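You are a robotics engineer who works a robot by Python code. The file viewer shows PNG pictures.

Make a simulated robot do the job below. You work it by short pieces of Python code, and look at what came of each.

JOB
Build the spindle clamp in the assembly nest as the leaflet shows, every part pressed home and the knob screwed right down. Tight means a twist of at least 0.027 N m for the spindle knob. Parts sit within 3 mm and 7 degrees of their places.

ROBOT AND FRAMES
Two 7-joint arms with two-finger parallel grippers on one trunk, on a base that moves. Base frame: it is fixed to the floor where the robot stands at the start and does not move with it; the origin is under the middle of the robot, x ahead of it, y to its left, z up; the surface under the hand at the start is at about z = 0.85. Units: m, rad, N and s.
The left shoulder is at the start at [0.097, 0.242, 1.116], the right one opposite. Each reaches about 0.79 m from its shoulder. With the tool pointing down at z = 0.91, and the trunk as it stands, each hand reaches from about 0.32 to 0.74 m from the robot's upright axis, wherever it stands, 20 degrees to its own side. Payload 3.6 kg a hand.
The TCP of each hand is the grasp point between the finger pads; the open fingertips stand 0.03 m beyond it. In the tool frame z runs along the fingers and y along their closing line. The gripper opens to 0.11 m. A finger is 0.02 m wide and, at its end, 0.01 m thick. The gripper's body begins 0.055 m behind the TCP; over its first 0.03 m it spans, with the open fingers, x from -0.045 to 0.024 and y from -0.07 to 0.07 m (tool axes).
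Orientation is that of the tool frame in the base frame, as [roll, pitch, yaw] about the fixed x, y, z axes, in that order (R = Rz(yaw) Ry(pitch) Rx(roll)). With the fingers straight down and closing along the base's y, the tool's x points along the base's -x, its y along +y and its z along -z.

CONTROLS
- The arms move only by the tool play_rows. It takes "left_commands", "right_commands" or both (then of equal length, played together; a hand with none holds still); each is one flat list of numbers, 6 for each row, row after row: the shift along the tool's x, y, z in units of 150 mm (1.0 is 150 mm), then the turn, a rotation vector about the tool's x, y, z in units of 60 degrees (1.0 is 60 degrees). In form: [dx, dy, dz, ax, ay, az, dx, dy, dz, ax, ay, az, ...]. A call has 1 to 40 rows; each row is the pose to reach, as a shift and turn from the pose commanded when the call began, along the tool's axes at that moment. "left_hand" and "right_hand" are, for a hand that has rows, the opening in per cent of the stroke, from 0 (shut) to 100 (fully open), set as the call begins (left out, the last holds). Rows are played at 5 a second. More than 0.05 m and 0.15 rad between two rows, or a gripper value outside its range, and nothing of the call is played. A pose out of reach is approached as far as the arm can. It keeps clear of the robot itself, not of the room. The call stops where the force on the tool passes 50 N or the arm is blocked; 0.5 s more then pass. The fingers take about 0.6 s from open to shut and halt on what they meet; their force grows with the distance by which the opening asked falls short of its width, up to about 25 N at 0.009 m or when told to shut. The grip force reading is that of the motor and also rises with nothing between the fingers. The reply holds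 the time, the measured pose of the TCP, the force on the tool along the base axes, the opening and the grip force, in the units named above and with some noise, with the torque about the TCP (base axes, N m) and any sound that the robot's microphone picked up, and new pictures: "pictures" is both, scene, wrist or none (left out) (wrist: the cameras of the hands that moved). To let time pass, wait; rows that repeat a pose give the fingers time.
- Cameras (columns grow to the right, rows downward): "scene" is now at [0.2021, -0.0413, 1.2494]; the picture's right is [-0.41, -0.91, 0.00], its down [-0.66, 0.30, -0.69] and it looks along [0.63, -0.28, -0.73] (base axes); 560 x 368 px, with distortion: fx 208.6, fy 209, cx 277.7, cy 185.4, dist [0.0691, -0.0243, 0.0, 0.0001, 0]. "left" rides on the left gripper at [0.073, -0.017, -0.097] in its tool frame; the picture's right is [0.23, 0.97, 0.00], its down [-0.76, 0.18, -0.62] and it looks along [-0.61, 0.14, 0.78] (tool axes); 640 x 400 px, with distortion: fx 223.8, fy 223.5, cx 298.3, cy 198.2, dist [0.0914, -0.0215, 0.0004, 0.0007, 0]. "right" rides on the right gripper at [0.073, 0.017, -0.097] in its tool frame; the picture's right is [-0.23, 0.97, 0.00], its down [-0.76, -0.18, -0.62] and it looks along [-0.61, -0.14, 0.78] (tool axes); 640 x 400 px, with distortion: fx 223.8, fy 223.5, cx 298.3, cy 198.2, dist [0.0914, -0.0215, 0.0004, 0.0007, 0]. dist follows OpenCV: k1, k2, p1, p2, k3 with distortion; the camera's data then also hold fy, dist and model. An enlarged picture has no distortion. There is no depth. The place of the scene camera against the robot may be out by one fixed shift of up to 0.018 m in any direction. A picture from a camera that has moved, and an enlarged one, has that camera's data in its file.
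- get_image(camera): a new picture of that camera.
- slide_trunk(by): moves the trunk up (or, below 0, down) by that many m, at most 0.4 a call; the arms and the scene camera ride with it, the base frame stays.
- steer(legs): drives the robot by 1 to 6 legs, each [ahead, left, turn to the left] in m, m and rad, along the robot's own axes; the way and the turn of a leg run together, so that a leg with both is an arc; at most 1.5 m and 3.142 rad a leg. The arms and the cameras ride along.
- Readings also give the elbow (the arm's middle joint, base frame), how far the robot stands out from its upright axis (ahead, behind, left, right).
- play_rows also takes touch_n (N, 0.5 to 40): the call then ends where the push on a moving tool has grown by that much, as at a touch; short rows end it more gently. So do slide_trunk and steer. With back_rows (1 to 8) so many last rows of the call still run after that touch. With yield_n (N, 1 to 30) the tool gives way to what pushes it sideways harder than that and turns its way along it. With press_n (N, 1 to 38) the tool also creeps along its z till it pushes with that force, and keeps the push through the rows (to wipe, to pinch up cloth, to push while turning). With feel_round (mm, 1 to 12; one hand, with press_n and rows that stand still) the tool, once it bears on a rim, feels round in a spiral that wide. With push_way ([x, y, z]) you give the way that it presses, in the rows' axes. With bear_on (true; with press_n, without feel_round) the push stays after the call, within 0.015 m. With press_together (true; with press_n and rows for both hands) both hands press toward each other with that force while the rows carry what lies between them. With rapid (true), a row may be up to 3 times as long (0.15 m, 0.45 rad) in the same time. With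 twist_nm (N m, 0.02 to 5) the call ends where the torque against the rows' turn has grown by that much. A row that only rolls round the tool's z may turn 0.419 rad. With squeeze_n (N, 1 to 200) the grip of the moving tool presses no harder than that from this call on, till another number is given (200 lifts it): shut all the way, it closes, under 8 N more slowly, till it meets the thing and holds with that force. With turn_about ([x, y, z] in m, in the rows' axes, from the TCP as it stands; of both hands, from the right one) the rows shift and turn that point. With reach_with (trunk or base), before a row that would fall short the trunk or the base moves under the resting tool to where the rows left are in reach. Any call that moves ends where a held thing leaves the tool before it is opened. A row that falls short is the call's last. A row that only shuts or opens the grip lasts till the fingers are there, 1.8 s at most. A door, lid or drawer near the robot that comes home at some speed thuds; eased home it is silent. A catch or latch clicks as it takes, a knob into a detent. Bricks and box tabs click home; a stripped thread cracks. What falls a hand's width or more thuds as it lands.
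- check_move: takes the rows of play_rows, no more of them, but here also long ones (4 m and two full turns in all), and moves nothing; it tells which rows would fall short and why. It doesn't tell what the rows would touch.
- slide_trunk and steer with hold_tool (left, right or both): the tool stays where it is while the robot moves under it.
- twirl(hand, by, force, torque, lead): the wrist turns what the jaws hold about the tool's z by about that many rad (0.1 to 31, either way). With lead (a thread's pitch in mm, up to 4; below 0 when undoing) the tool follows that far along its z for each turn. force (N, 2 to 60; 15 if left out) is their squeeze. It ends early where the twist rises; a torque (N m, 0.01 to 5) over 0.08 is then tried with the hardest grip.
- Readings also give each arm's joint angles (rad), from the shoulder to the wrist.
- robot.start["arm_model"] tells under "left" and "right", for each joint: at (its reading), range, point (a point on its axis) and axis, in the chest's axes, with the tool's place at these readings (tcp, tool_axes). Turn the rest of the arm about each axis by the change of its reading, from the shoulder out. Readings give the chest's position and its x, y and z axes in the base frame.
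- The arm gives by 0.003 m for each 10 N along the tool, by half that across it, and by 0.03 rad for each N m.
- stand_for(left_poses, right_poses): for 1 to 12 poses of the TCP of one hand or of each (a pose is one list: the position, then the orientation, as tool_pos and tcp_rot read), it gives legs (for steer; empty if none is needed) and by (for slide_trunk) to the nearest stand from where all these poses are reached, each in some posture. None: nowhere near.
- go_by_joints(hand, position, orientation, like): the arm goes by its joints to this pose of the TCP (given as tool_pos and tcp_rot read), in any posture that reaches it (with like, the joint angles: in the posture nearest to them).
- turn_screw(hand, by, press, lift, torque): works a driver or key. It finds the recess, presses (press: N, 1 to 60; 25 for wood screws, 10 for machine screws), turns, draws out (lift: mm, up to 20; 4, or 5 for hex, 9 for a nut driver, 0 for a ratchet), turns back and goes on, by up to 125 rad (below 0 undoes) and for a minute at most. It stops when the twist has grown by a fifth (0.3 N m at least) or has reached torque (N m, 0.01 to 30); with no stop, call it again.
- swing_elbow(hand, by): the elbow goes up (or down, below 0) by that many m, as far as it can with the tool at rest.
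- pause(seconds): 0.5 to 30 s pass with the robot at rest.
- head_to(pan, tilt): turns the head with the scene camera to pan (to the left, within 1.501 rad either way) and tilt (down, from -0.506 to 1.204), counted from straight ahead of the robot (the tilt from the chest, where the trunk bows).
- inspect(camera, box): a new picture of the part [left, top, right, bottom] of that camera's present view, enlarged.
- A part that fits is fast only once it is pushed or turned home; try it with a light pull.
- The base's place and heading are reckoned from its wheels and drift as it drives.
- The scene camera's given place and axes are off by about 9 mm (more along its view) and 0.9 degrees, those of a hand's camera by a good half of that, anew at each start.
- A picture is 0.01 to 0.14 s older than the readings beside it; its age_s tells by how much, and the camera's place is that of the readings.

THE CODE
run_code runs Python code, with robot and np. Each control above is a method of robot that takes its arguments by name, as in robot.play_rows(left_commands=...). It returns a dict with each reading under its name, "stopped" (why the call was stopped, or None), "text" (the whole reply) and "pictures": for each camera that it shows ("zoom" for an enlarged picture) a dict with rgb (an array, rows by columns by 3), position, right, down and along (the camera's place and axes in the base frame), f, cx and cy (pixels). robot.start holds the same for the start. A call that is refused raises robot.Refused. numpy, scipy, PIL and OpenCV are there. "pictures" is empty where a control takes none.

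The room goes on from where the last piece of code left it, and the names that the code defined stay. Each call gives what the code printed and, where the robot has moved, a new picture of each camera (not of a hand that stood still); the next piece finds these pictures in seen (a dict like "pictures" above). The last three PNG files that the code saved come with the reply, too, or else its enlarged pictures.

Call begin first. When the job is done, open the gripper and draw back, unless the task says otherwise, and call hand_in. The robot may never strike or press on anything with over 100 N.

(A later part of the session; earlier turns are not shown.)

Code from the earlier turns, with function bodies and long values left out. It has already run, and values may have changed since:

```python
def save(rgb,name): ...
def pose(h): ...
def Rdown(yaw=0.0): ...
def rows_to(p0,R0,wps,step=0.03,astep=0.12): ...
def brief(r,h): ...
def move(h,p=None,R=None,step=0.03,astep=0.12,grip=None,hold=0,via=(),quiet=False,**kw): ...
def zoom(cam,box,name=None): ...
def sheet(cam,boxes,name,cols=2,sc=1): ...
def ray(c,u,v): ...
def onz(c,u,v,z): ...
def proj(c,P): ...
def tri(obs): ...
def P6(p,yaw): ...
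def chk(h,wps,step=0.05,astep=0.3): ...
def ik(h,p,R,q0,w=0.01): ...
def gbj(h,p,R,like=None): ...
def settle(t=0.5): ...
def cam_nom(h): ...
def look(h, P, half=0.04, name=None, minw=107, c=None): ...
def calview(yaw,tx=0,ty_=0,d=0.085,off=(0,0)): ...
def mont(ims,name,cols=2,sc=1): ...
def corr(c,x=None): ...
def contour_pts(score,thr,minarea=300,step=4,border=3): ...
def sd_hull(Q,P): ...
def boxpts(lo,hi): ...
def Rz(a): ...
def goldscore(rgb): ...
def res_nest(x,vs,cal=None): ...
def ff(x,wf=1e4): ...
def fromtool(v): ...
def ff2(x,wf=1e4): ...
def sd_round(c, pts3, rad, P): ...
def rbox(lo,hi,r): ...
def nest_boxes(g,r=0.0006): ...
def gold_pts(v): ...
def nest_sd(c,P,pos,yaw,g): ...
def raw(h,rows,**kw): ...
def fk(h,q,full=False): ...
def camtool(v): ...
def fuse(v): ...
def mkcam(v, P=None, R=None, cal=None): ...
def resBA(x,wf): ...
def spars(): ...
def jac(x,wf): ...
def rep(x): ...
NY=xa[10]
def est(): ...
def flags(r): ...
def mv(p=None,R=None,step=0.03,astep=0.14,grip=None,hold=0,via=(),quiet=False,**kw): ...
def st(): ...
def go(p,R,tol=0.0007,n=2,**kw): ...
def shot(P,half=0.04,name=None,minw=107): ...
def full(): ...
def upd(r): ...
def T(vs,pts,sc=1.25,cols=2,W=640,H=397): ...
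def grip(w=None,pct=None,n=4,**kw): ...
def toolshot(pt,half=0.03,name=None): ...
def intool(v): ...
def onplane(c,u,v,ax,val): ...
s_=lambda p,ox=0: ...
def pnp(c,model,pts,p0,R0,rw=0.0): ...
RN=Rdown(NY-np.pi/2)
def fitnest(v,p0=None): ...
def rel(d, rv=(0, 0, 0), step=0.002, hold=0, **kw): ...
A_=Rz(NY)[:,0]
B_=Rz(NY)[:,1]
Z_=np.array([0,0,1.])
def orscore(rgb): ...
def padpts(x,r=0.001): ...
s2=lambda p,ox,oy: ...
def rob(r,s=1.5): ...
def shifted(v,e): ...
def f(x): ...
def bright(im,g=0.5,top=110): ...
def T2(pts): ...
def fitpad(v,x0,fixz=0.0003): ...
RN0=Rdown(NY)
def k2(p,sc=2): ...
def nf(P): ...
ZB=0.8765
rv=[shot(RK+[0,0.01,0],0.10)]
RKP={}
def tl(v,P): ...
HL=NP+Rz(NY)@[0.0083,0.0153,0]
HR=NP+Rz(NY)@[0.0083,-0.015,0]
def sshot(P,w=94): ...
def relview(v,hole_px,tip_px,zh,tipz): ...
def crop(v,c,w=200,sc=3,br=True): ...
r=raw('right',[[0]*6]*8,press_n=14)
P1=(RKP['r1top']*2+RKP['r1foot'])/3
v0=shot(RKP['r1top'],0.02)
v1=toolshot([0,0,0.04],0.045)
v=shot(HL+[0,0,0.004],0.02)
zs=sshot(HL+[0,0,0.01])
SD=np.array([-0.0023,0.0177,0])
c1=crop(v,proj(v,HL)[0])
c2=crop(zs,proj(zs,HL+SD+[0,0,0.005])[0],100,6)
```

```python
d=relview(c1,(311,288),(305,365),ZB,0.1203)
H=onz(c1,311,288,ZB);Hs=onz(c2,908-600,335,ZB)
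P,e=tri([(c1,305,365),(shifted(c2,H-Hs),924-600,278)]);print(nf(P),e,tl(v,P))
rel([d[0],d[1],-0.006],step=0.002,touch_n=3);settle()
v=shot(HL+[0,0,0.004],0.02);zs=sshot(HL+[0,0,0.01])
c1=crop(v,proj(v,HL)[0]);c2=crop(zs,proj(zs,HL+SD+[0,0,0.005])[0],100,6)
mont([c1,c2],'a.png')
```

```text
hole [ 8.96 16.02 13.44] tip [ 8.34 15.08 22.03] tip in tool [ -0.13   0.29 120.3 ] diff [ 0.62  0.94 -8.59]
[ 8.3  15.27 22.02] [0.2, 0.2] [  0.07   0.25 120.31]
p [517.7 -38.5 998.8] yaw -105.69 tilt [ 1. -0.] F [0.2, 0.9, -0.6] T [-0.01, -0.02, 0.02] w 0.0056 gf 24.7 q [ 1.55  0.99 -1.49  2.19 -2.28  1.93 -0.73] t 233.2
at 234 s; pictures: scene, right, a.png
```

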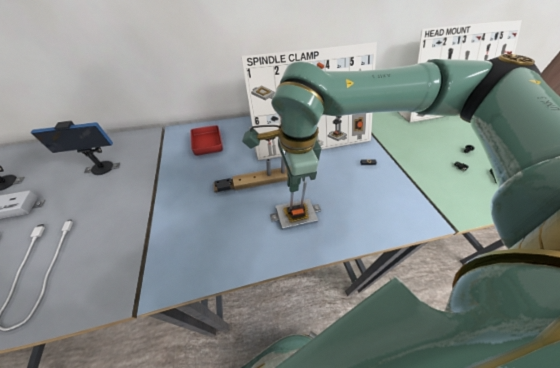

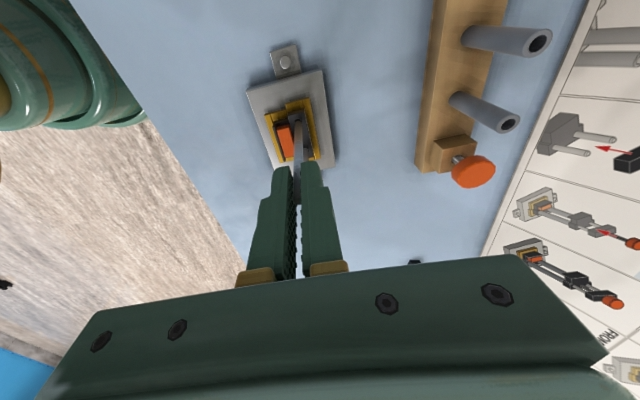

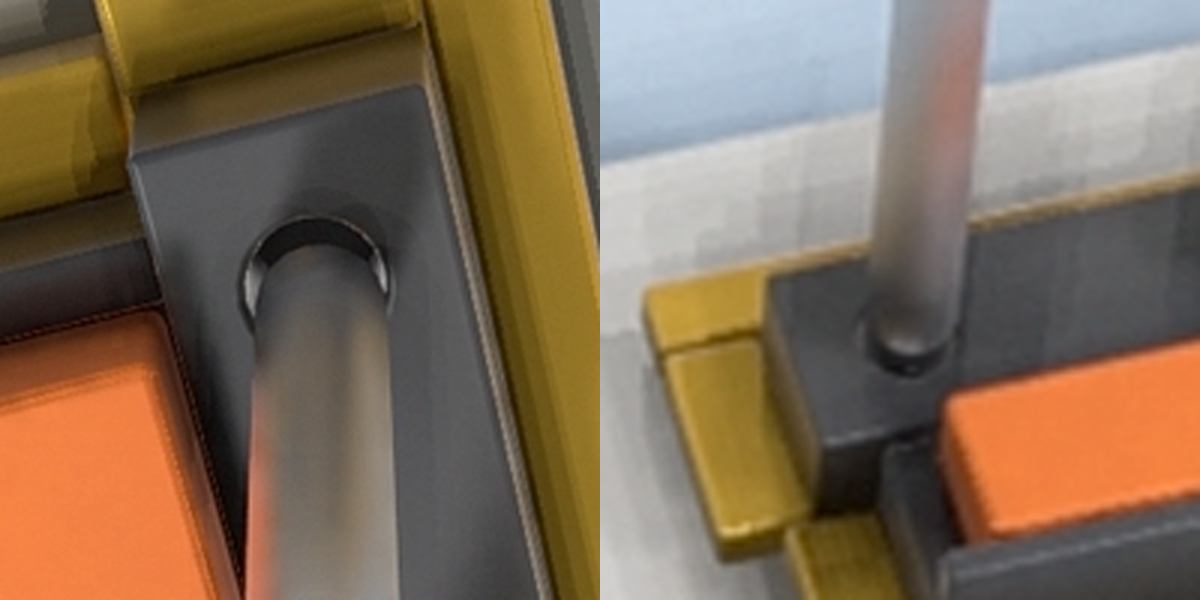

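```python
d=relview(c1,(317,286),(321,310),ZB,0.1203)
rel([d[0]*0.8,d[1]*0.8,-0.001],step=0.002)
rel(-0.016*Z_,step=0.001,touch_n=4);settle();st()
```

```text
hole [ 9.22 15.94 13.44] tip [ 9.29 15.37 15.48] tip in tool [ -0.19   0.21 120.3 ] diff [-0.07  0.57 -2.04]
p [517.4 -37.9 998.5] yaw -105.66 tilt [1. 0.] F [-0.3, 0.6, -0.7] T [0.01, 0.05, 0.01] w 0.0056 gf 25.1 q [ 1.55  0.99 -1.49  2.19 -2.28  1.93 -0.73] t 234.4
  !! stopped in row 14 (right hand): the force on the tool changed by as much as was asked; the commanded pose now lies on the row's line, as far along as the tool got ['heard: snap', "stopped in row 14 (right hand): the force on the tool changed by as much as was asked; the commanded pose now lies on the row's line, as far along as the tool got"]
p [517.  -37.2 986.9] yaw -105.65 tilt [-1. -1.] F [-0.4, 0.5, 2.0] T [-0.04, 0.04, -0.01] w 0.0056 gf 24.4 q [ 1.52  0.99 -1.5   2.18 -2.3   1.9  -0.72] t 237.6
p [516.9 -37.2 986.9] yaw -105.65 tilt [-1. -1.] F [-0.3, -0.3, 1.8] T [-0.08, 0.07, 0.01] w 0.0056 gf 24.7 q [ 1.52  0.99 -1.5   2.18 -2.3   1.9  -0.72] t 238.1
at 238 s; pictures: scene, right
```

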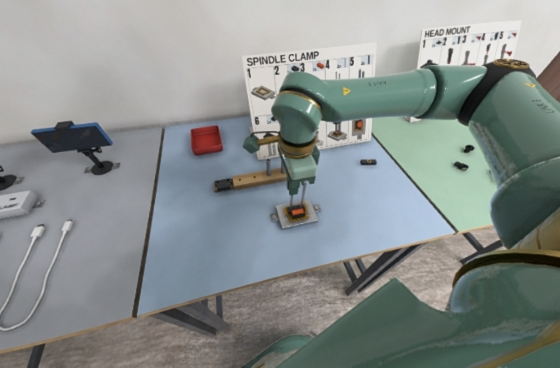

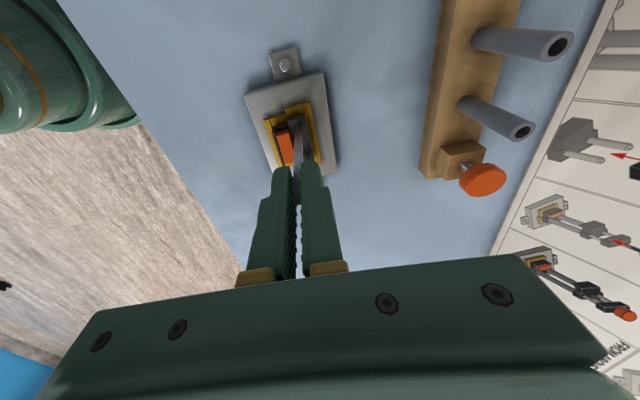

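```python
r=raw('right',[[0]*6]*8,press_n=14);flags(r);st()
rel([0,0,0.003],step=0.002)
grip(0.04)
rel([0,0,0.055],step=0.01)
RT=(HL+HR)/2;RT[2]=0.9815
mv(RT+[0,0,0.06],RN);settle();ta=shot(RT,0.025)
mv(RT+[0,0,0.06],RN0,grip=70);settle();tb=shot(RT,0.025)
mont([ta,tb],'a.png',sc=1.25)
```

```text
p [517.6 -36.8 986.6] yaw -105.62 tilt [ 4. -2.] F [0.5, -1.1, 12.9] T [-0.12, 0.08, 0.03] w 0.0056 gf 24.6 q [ 1.52  0.99 -1.5   2.18 -2.31  1.9  -0.71] t 239.9
p [517.3 -37.7 986.1] yaw -105.73 tilt [1. 1.] F [0.4, 0.6, 8.3] T [0.05, 0.04, -0.01] w 0.0056 gf 24.7 q [ 1.52  0.99 -1.5   2.18 -2.3   1.9  -0.72] t 240.5
p [518.2 -37.5 986.2] yaw -105.64 tilt [-1. -0.] F [-0.4, -0.3, -0.1] T [-0.03, -0.02, -0.04] w 0.0393 gf 0.1 q [ 1.52  0.99 -1.5   2.18 -2.3   1.9  -0.72] t 242.1
p [ 516.6  -37.2 1038.7] yaw -105.63 tilt [-1. -0.] F [-0.1, -0.8, -0.2] T [-0.01, 0.0, 0.01] w 0.0393 gf 0.0 q [ 1.64  0.99 -1.46  2.19 -2.22  2.02 -0.77] t 243.8
p [ 512.5  -52.5 1040.9] yaw -105.60 tilt [-1.  2.] F [-0.1, 0.0, -0.6] T [-0.04, -0.02, 0.01] w 0.0393 gf 0.0 q [ 1.65  1.04 -1.46  2.21 -2.21  2.02 -0.81] t 244.4
p [ 513.6  -53.9 1041. ] yaw -15.39 tilt [-1. -2.] F [-0.3, 0.1, -0.6] T [-0.02, 0.03, -0.01] w 0.0765 gf 0.2 q [ 1.82  1.05 -1.65  2.2  -2.11  1.89 -2.33] t 247.6
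at 248 s; pictures: scene, right, a.png
```

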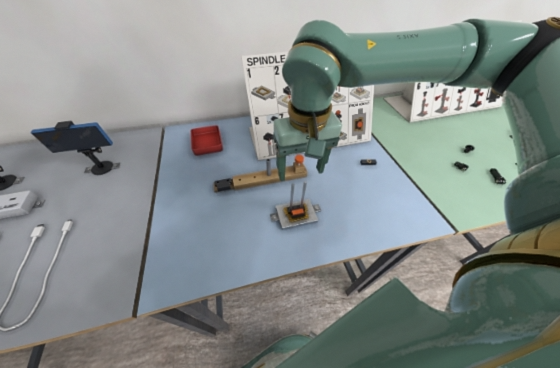

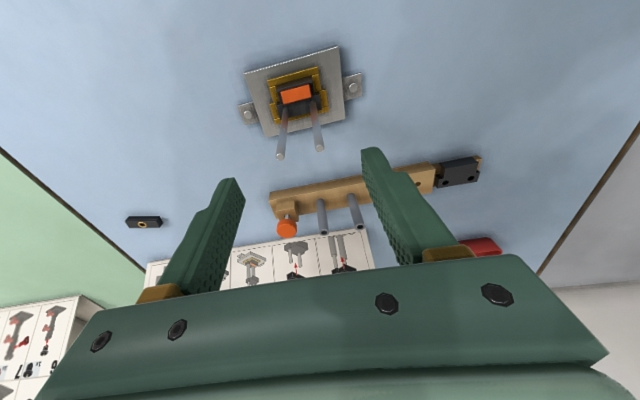

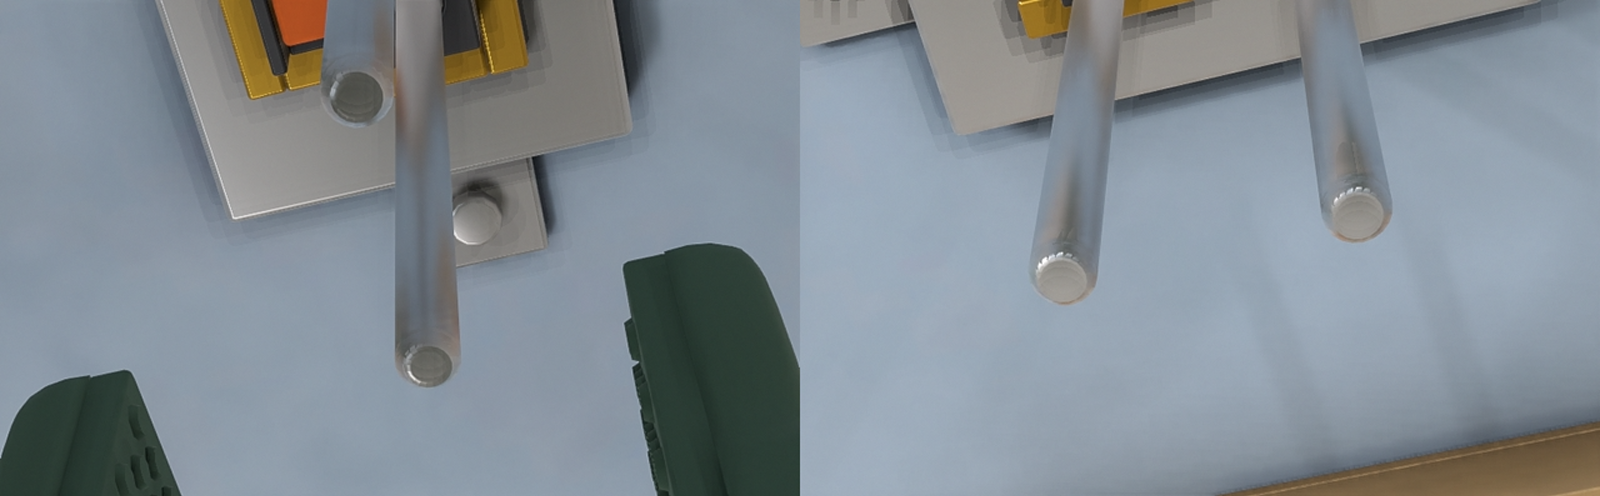

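```python
TL_,e=T([ta,tb],[(357,97),(1357,216)]);print(nf(TL_),TL_[2],e)
TR_,e=T([ta,tb],[(428,367),(1062,281)]);print(nf(TR_),TR_[2],e)
S2=RKP['s2top']
go([S2[0],S2[1],0.99],RN,via=[([0.58,-0.07,1.04],Rdown(NY-0.8))],grip=100*0.032/0.11)
v0=shot(S2,0.02)
go([S2[0],S2[1],0.941],RN,step=0.01,touch_n=3)
v1=toolshot([0,0,0.03],0.04)
mont([v0,v1],'a.png',sc=1.25)
```

```text
[  8.38  16.16 118.44] 0.9814993799706456 [0.1, 0.1]
[  8.31 -14.06 118.71] 0.9817757666064999 [0.1, 0.1]
p [648.2 -91.8 989.4] yaw -105.45 tilt [ 3. -2.] F [0.1, 0.3, -0.1] T [0.01, 0.02, -0.04] w 0.0324 gf 0.0 q [ 1.59  0.85 -1.52  1.6  -2.24  1.87 -1.15] t 253.4
p [648.  -91.1 940.9] yaw -105.45 tilt [ 1. -2.] F [1.1, 0.2, -0.2] T [0.02, 0.0, 0.02] w 0.0324 gf 0.1 q [ 1.48  0.84 -1.52  1.57 -2.26  1.76 -1.11] t 258.5
at 259 s; pictures: scene, right, a.png
```

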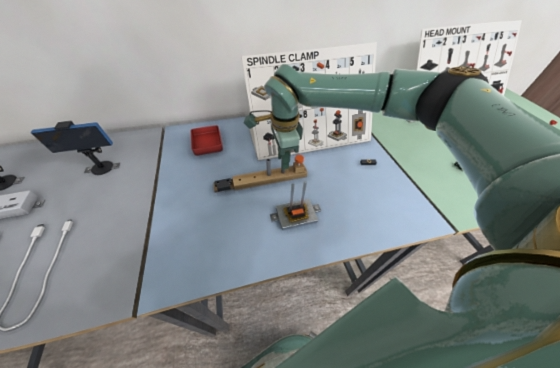

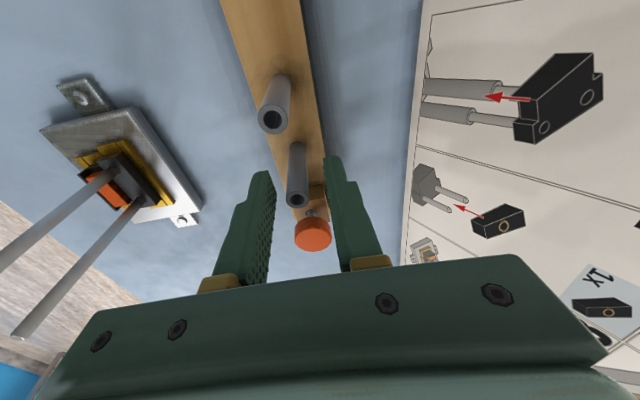

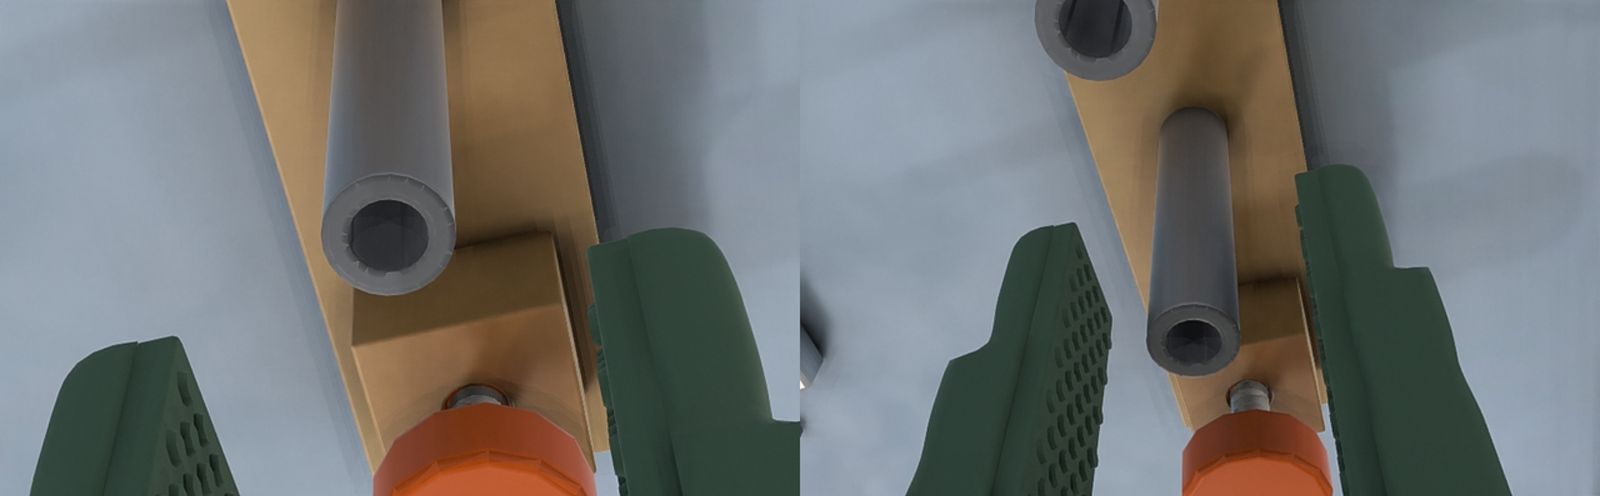

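```python
P,e=tri([(v0,*s_((389,235))),(v1,*s_((1193,341),640)),(rv[0],*k2((245,551))),(rv[1],*k2((637,732)))]);print(P*1e3,e)
Pt=onz(v1,*s_((1193,341),640),P[2]);print('top',tl(v1,Pt),'foot',tl(v1,onz(v1,*s_((1194,138),640),0.8727)))
d=Pt-v1['P'];rel([d[0],d[1],0],hold=1)
grip(0.019);grip(0.0,n=5)
va=toolshot([0,0,0.035],0.035)
rel([0,0,0.07],step=0.005,touch_n=8);settle()
vb=toolshot([0,0,0.035],0.035)
zs=sshot(est()[0]+[0,0,-0.08]+SD)
mont([va,vb,zs],'a.png',sc=1.25)
```

```text
[647.6557 -90.1119 936.4055] [0.5, 0.5, 0.7, 1.3]
top [ 1.73 -0.56  4.21] foot [ 0.45 -0.55 67.92]
p [648.2 -89.6 941.1] yaw -105.47 tilt [ 2. -2.] F [-0.1, -1.0, -0.3] T [0.0, -0.02, 0.01] w 0.0324 gf 0.0 q [ 1.49  0.83 -1.52  1.57 -2.26  1.76 -1.1 ] t 259.1
p [647.8 -89.1 939.9] yaw -105.38 tilt [-1. -2.] F [0.0, -0.3, -0.3] T [0.01, 0.0, 0.03] w 0.0193 gf 0.1 q [ 1.48  0.83 -1.53  1.57 -2.26  1.76 -1.11] t 260.3
p [648.  -89.9 940.6] yaw -105.44 tilt [-0. -4.] F [-0.3, 0.4, 1.0] T [-0.01, 0.0, -0.02] w 0.012 gf 25.2 q [ 1.49  0.83 -1.53  1.57 -2.26  1.76 -1.11] t 262.0
p [ 647.8  -89.1 1010.7] yaw -105.43 tilt [ 0. -2.] F [-0.4, 0.6, -0.5] T [-0.01, -0.01, -0.01] w 0.012 gf 24.6 q [ 1.64  0.85 -1.53  1.6  -2.22  1.91 -1.16] t 265.5
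at 266 s; pictures: scene, right, a.png
```

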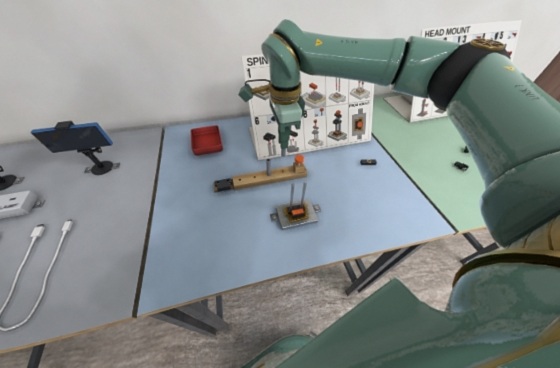

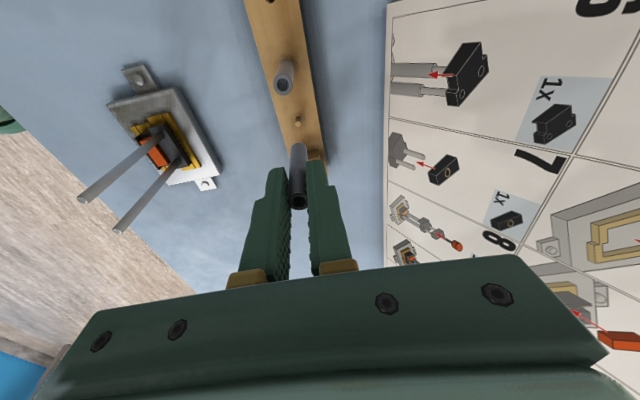

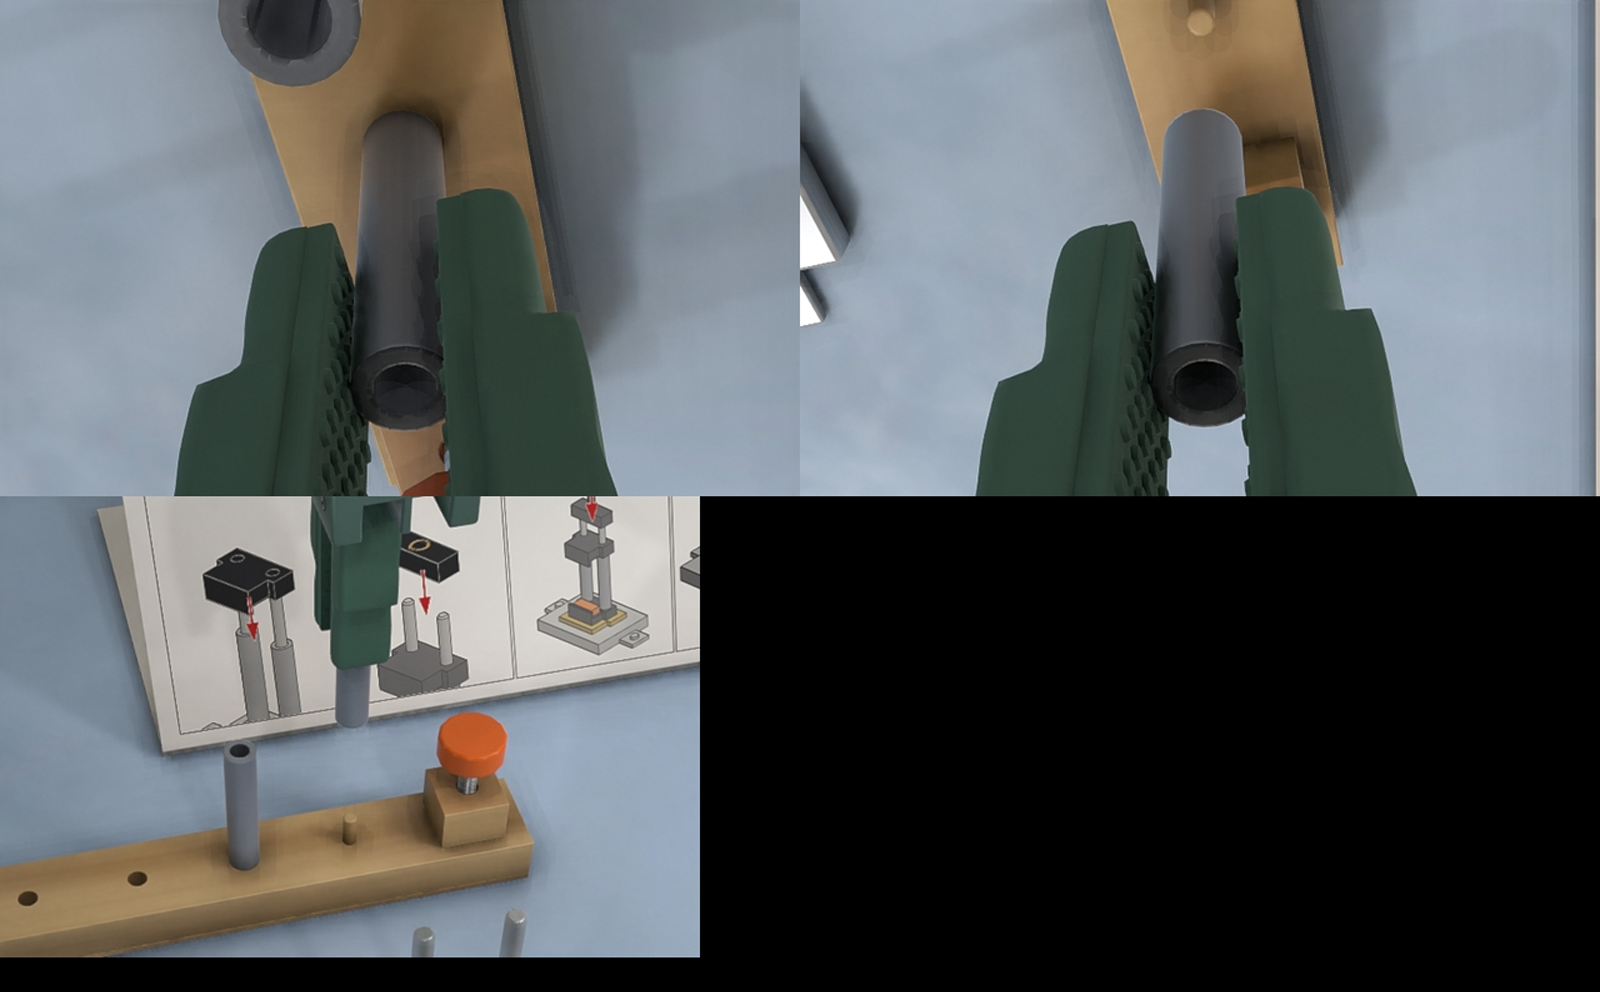

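```python
sb_=onplane(intool(vb),*s_((1202.5,145),640),2,0.0678);stp=onplane(intool(vb),*s_((1204,384),640),2,0.0048);print(sb_*1e3,stp*1e3)
tg=TR_-RN@sb_
mv(tg+[0,0,0.03],RN,via=[([0.63,-0.088,1.08],RN)])
go(tg+[0,0,0.022],RN,step=0.008)
v=shot(TR_+[0,0,0.008],0.02);zs=sshot(TR_+SD+[0,0,0.01])
c1=crop(v,proj(v,TR_+[0,0,0.01])[0],300,2);c2=crop(zs,proj(zs,TR_+SD+[0,0,0.01])[0],150,4)
mont([c1,c2],'a.png')
```

```text
[-0.8357  0.0173 67.8   ] [-0.1475 -0.0595  4.8   ]
p [ 509.3  -66.3 1079.9] yaw -105.48 tilt [ 0. -2.] F [-0.2, 0.1, -0.1] T [0.0, 0.01, 0.02] w 0.012 gf 24.6 q [ 1.77  1.08 -1.45  2.2  -2.15  2.1  -0.89] t 268.0
p [ 509.1  -64.7 1071.3] yaw -105.50 tilt [-2. -3.] F [-0.2, 0.7, -0.3] T [0.03, -0.03, 0.01] w 0.012 gf 24.7 q [ 1.74  1.08 -1.45  2.21 -2.16  2.08 -0.87] t 271.7
at 272 s; pictures: scene, right, a.png
```

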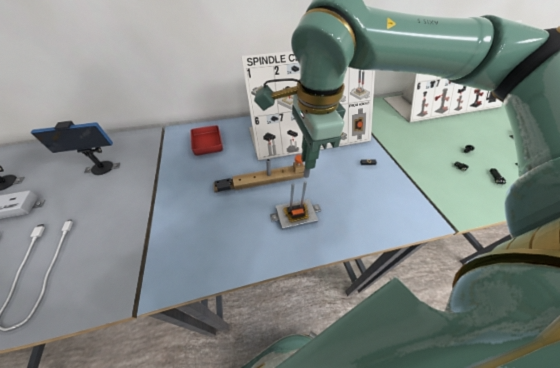

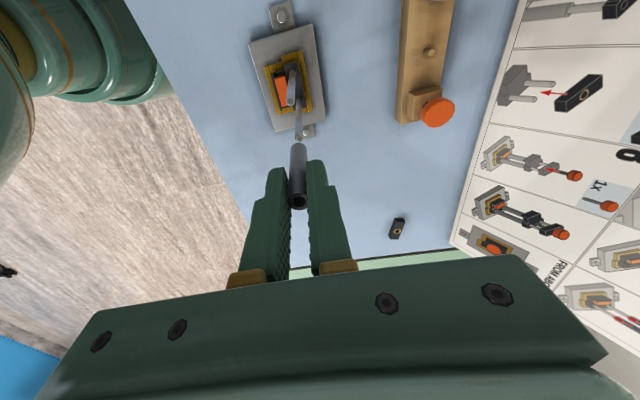

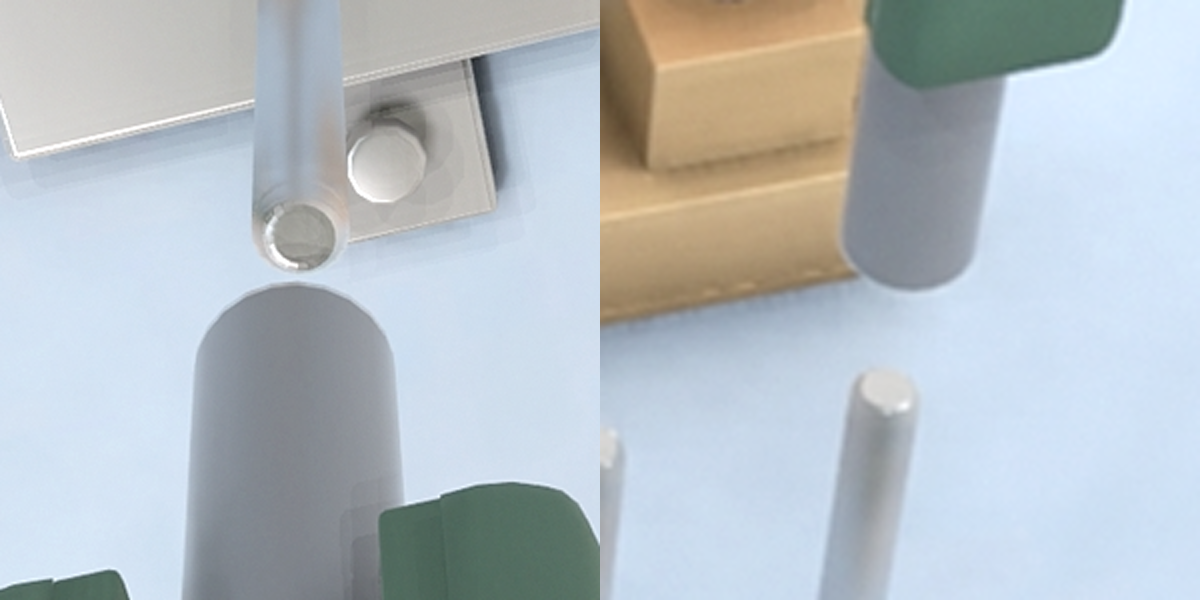

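```python
ZT=0.9816
d=relview(c1,(299,237),(294.5,375),ZT,0.0678)
H=onz(c1,299,237,ZT);Hs=onz(c2,886-600,391,ZT);print(Hs-H);SD2=Hs-H
P,e=tri([(c1,294.5,375),(shifted(c2,H-Hs),909-600,241)]);print(nf(P),e,tl(v,P))
d=(d+H-P)/2
rel([d[0],d[1],d[2]+0.004],step=0.003,touch_n=3);settle()
v=shot(TR_+[0,0,0.008],0.02);zs=sshot(TR_+SD+[0,0,0.01])
c1=crop(v,proj(v,TR_+[0,0,0.0])[0],300,2);c2=crop(zs,proj(zs,TR_+SD2+[0,0,0.003])[0],100,6)
mont([c1,c2],'a.png')
```

```text
hole [  8.23 -13.98 118.54] tip [  7.9  -13.41 140.77] tip in tool [-0.74  0.07 67.8 ] diff [  0.33  -0.57 -22.24]
[-0.0035  0.0191  0.    ]
[  7.83 -13.68 140.16] [0.0, 0.0] [-1.01  0.   68.41]
p [ 508.5  -65.  1053.2] yaw -105.50 tilt [-3. -3.] F [-0.2, -0.1, 0.6] T [0.02, 0.01, -0.01] w 0.012 gf 25.4 q [ 1.7   1.09 -1.47  2.22 -2.18  2.04 -0.85] t 273.3
at 274 s; pictures: scene, right, a.png
```

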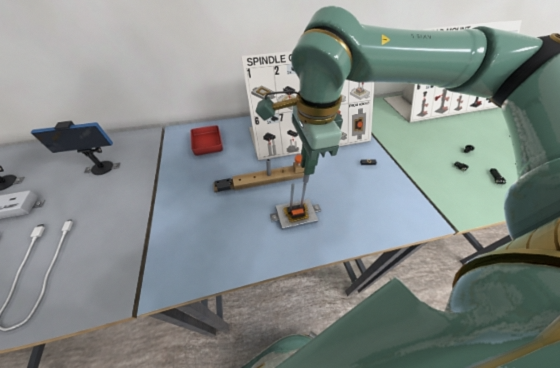

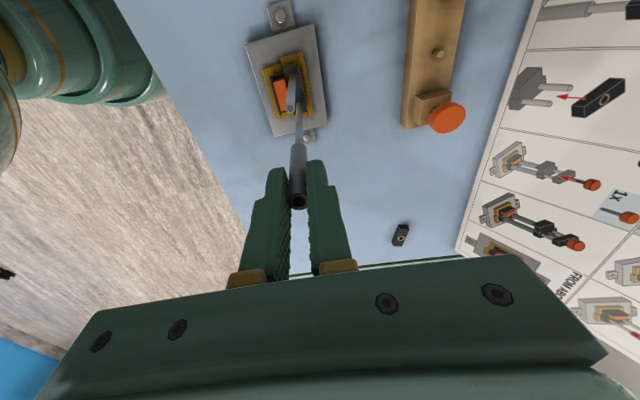

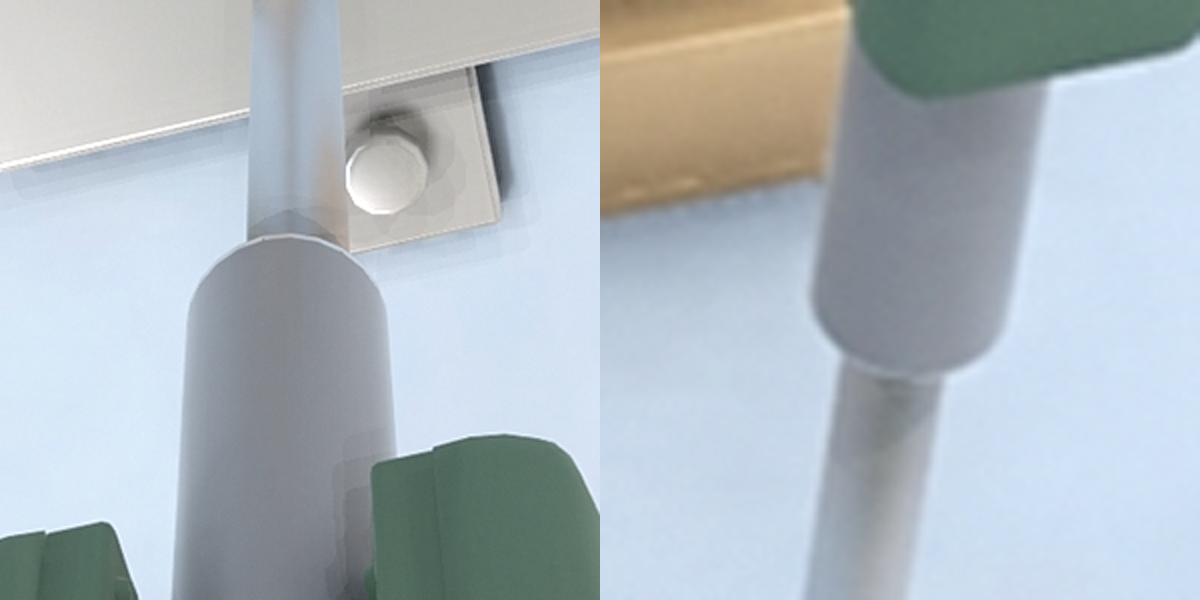

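```python
rel(0.0007*A_+0.0001*B_-0.002*Z_,step=0.002)
r=rel(-0.012*Z_,step=0.001,touch_n=2.5);settle();st()
v=shot(TR_+[0,0,0.008],0.02);zs=sshot(TR_+SD+[0,0,0.01])
c1=crop(v,proj(v,TR_+[0,0,-0.01])[0],300,2);c2=crop(zs,proj(zs,TR_+SD2+[0,0,-0.008])[0],100,6)
mont([c1,c2],'a.png')
```

```text
p [ 509.8  -65.4 1051.3] yaw -105.54 tilt [-2. -3.] F [-0.2, 0.1, -0.4] T [0.0, 0.0, 0.0] w 0.012 gf 24.9 q [ 1.7   1.09 -1.47  2.21 -2.19  2.03 -0.85] t 274.4
p [ 509.6  -66.1 1039.9] yaw -105.49 tilt [-2. -3.] F [0.5, 0.2, -0.2] T [0.05, 0.03, 0.04] w 0.012 gf 24.8 q [ 1.67  1.09 -1.48  2.22 -2.2   2.   -0.84] t 277.3
p [ 509.5  -66.  1039.9] yaw -105.49 tilt [-2. -3.] F [-0.8, 0.8, 0.0] T [0.0, 0.04, -0.01] w 0.012 gf 25.4 q [ 1.67  1.09 -1.48  2.22 -2.2   2.   -0.84] t 277.8
at 278 s; pictures: scene, right, a.png
```

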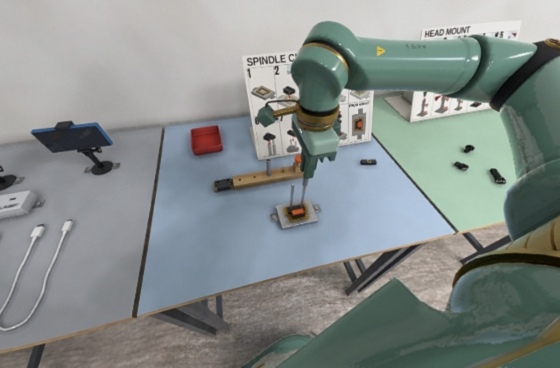

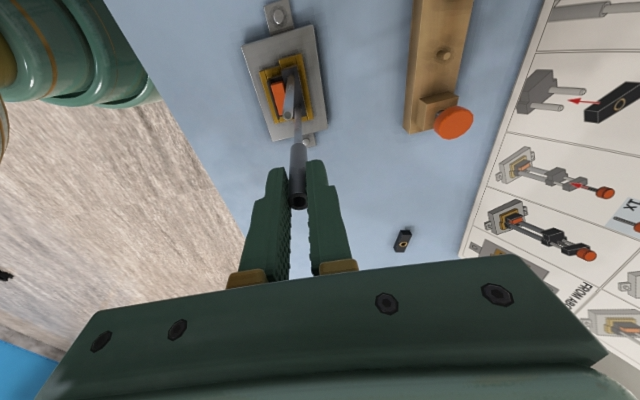

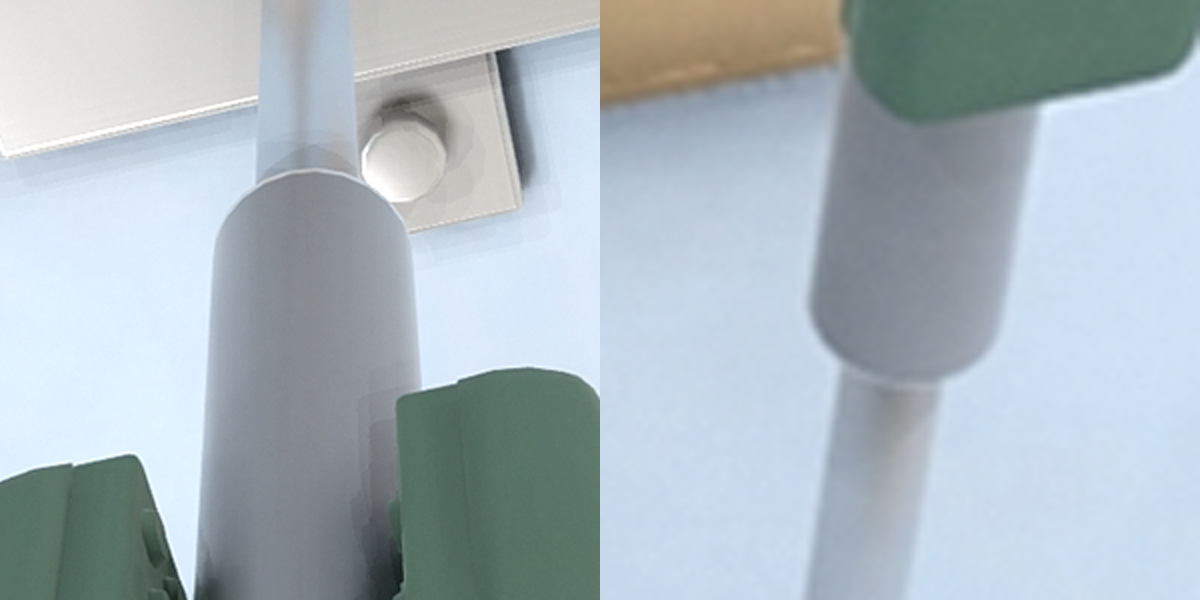

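```python
rel(-0.0003*A_-0.0003*B_-0.003*Z_,rv=0.007*A_,step=0.002)
r=rel(-0.08*Z_,step=0.003,touch_n=4)
if not r['stopped']: r=rel(-0.017*Z_,step=0.001,touch_n=4)
settle();st()
```

```text
p [ 509.4  -66.  1037. ] yaw -105.47 tilt [2. 5.] F [-0.3, 0.2, 0.3] T [-0.01, 0.0, 0.0] w 0.012 gf 24.6 q [ 1.66  1.1  -1.48  2.22 -2.2   1.99 -0.83] t 278.5
p [509.  -66.6 956.6] yaw -105.50 tilt [3. 5.] F [-0.8, 0.0, 0.0] T [-0.01, 0.0, -0.02] w 0.012 gf 25.5 q [ 1.46  1.09 -1.54  2.2  -2.32  1.79 -0.74] t 284.3
  !! stopped in row 15 (right hand): the force on the tool changed by as much as was asked; the commanded pose now lies on the row's line, as far along as the tool got ["stopped in row 15 (right hand): the force on the tool changed by as much as was asked; the commanded pose now lies on the row's line, as far along as the tool got"]
p [509.1 -66.7 944.5] yaw -105.48 tilt [0. 5.] F [-0.7, -0.6, 1.4] T [0.0, 0.04, -0.04] w 0.012 gf 25.3 q [ 1.44  1.08 -1.55  2.18 -2.34  1.77 -0.74] t 287.7
p [509.1 -66.7 944.5] yaw -105.48 tilt [1. 5.] F [-0.7, -0.2, 0.9] T [-0.03, 0.01, 0.0] w 0.012 gf 24.7 q [ 1.44  1.08 -1.55  2.18 -2.34  1.77 -0.74] t 288.2
at 288 s; pictures: scene, right
```

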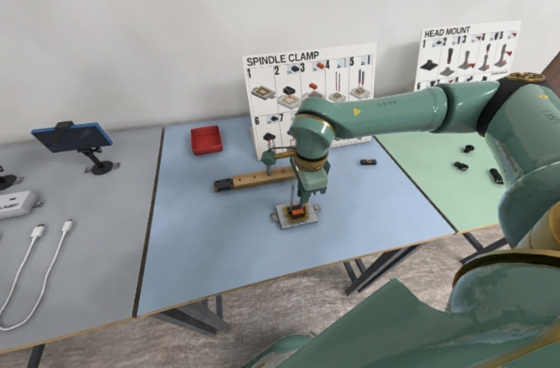

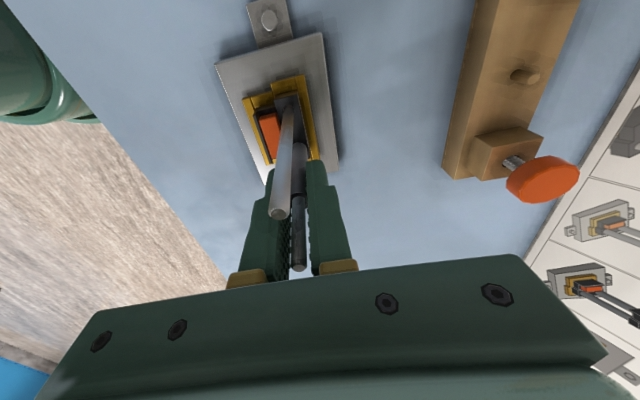

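```python
r=raw('right',[[0]*6]*6,press_n=12);flags(r);st()
rel([0,0,0.003],step=0.002)
grip(0.032)
rel([0,0,0.09],step=0.012)
S1=RKP['s1top']+[-0.0003,0.001,0]
go([S1[0],S1[1],0.99],RN,via=[([0.60,-0.055,1.035],RN)])
v0=shot(S1,0.02)
go([S1[0],S1[1],0.941],RN,step=0.01,touch_n=3)
v1=toolshot([0,0,0.03],0.04)
mont([v0,v1],'a.png',sc=1.25)
```

```text
!! None ['heard: snap']
p [509.1 -66.3 944.5] yaw -105.53 tilt [-0.  2.] F [-1.1, -1.2, 11.0] T [-0.15, 0.06, -0.02] w 0.012 gf 25.1 q [ 1.44  1.08 -1.55  2.18 -2.34  1.77 -0.74] t 289.6
p [509.1 -66.4 944.5] yaw -105.53 tilt [-0.  3.] F [-0.1, 0.2, 2.2] T [-0.07, 0.07, 0.04] w 0.012 gf 25.1 q [ 1.44  1.08 -1.55  2.18 -2.34  1.77 -0.74] t 290.3
p [509.3 -65.8 943.1] yaw -105.60 tilt [-0.  4.] F [0.4, 0.2, 0.1] T [-0.02, -0.03, -0.02] w 0.0321 gf 0.0 q [ 1.43  1.08 -1.55  2.18 -2.34  1.76 -0.73] t 291.5
p [ 508.5  -65.8 1032.5] yaw -105.54 tilt [-1.  4.] F [-0.7, 0.4, -0.6] T [-0.01, 0.01, -0.05] w 0.0321 gf 0.0 q [ 1.64  1.1  -1.47  2.22 -2.21  1.99 -0.83] t 293.6
p [659.9 -46.8 990.7] yaw -105.56 tilt [ 2. -8.] F [-0.3, 0.2, 0.0] T [0.04, 0.0, -0.02] w 0.0321 gf 0.1 q [ 1.61  0.73 -1.54  1.54 -2.24  1.87 -1.08] t 298.1
p [659.4 -46.6 941. ] yaw -105.83 tilt [-3. -2.] F [-0.8, 0.6, -0.6] T [-0.02, 0.02, 0.0] w 0.0321 gf 0.0 q [ 1.5   0.72 -1.54  1.51 -2.26  1.77 -1.04] t 303.1
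at 303 s; pictures: scene, right, a.png
```

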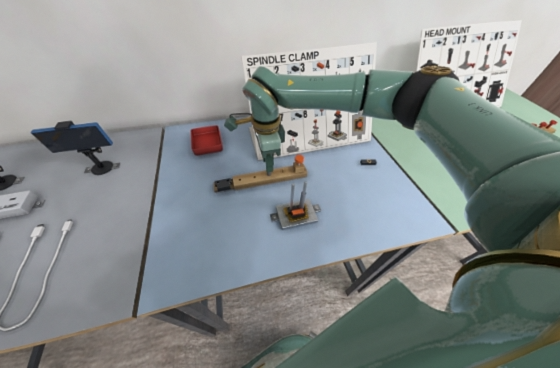

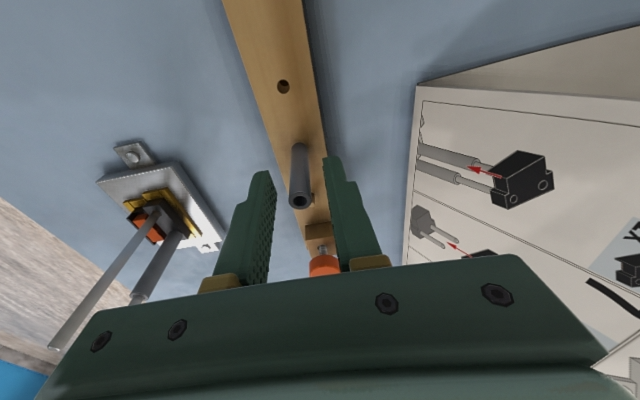

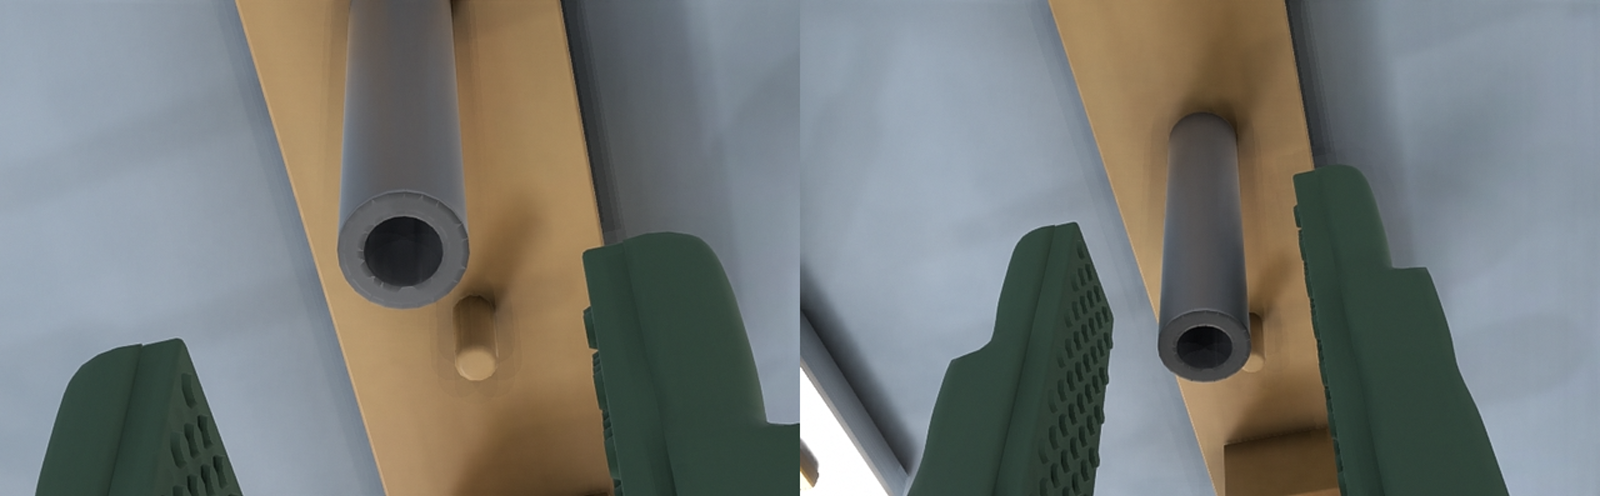

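```python
Pt=onz(v1,*s_((1204,346),640),0.9358);print('top',tl(v1,Pt),'foot',tl(v1,onz(v1,*s_((1203,143),640),0.8727)))
grip(0.019);grip(0.0,n=5)
rel([0,0,0.07],step=0.005,touch_n=8);settle()
tg=TL_-RN@[-0.0003,0,0.068]
mv(tg+[0,0,0.03],RN,via=[([0.64,-0.04,1.08],RN)])
go(tg+[0,0,0.022],RN,step=0.008)
v=shot(TL_+[0,0,0.008],0.02);zs=sshot(TL_+SD+[0,0,0.01])
c1=crop(v,proj(v,TL_+[0,0,0.01])[0],300,2);c2=crop(zs,proj(zs,TL_+SD+[0,0,0.01])[0],150,4)
vb=toolshot([0,0,0.035],0.035)
mont([c1,c2,vb],'a.png',cols=3)
```

```text
top [-0.32  0.52  5.26] foot [-1.2   0.85 68.36]
p [659.  -46.7 941. ] yaw -105.80 tilt [-4. -1.] F [0.9, 1.0, 0.0] T [-0.01, 0.02, 0.01] w 0.0189 gf 0.0 q [ 1.5   0.72 -1.54  1.52 -2.26  1.77 -1.04] t 304.3
p [659.9 -46.9 941.7] yaw -105.84 tilt [-4. -1.] F [0.3, 0.8, 0.7] T [-0.01, 0.03, -0.01] w 0.012 gf 25.0 q [ 1.51  0.72 -1.54  1.51 -2.25  1.77 -1.04] t 305.7
p [ 659.3  -46.7 1011.2] yaw -105.84 tilt [-5. -1.] F [-0.2, 0.3, 0.1] T [-0.03, 0.02, 0.01] w 0.012 gf 24.9 q [ 1.66  0.73 -1.55  1.55 -2.21  1.91 -1.09] t 309.2
p [ 516.2  -38.  1080.2] yaw -105.26 tilt [ 0. -0.] F [0.2, -0.4, -0.5] T [-0.01, -0.03, 0.01] w 0.012 gf 25.4 q [ 1.78  0.99 -1.47  2.17 -2.14  2.08 -0.81] t 311.7
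p [ 516.9  -37.1 1071. ] yaw -105.69 tilt [-2.  1.] F [0.1, -0.4, -0.2] T [-0.01, -0.01, -0.01] w 0.012 gf 25.2 q [ 1.76  0.98 -1.47  2.18 -2.15  2.06 -0.79] t 313.1
at 313 s; pictures: scene, right, a.png
```

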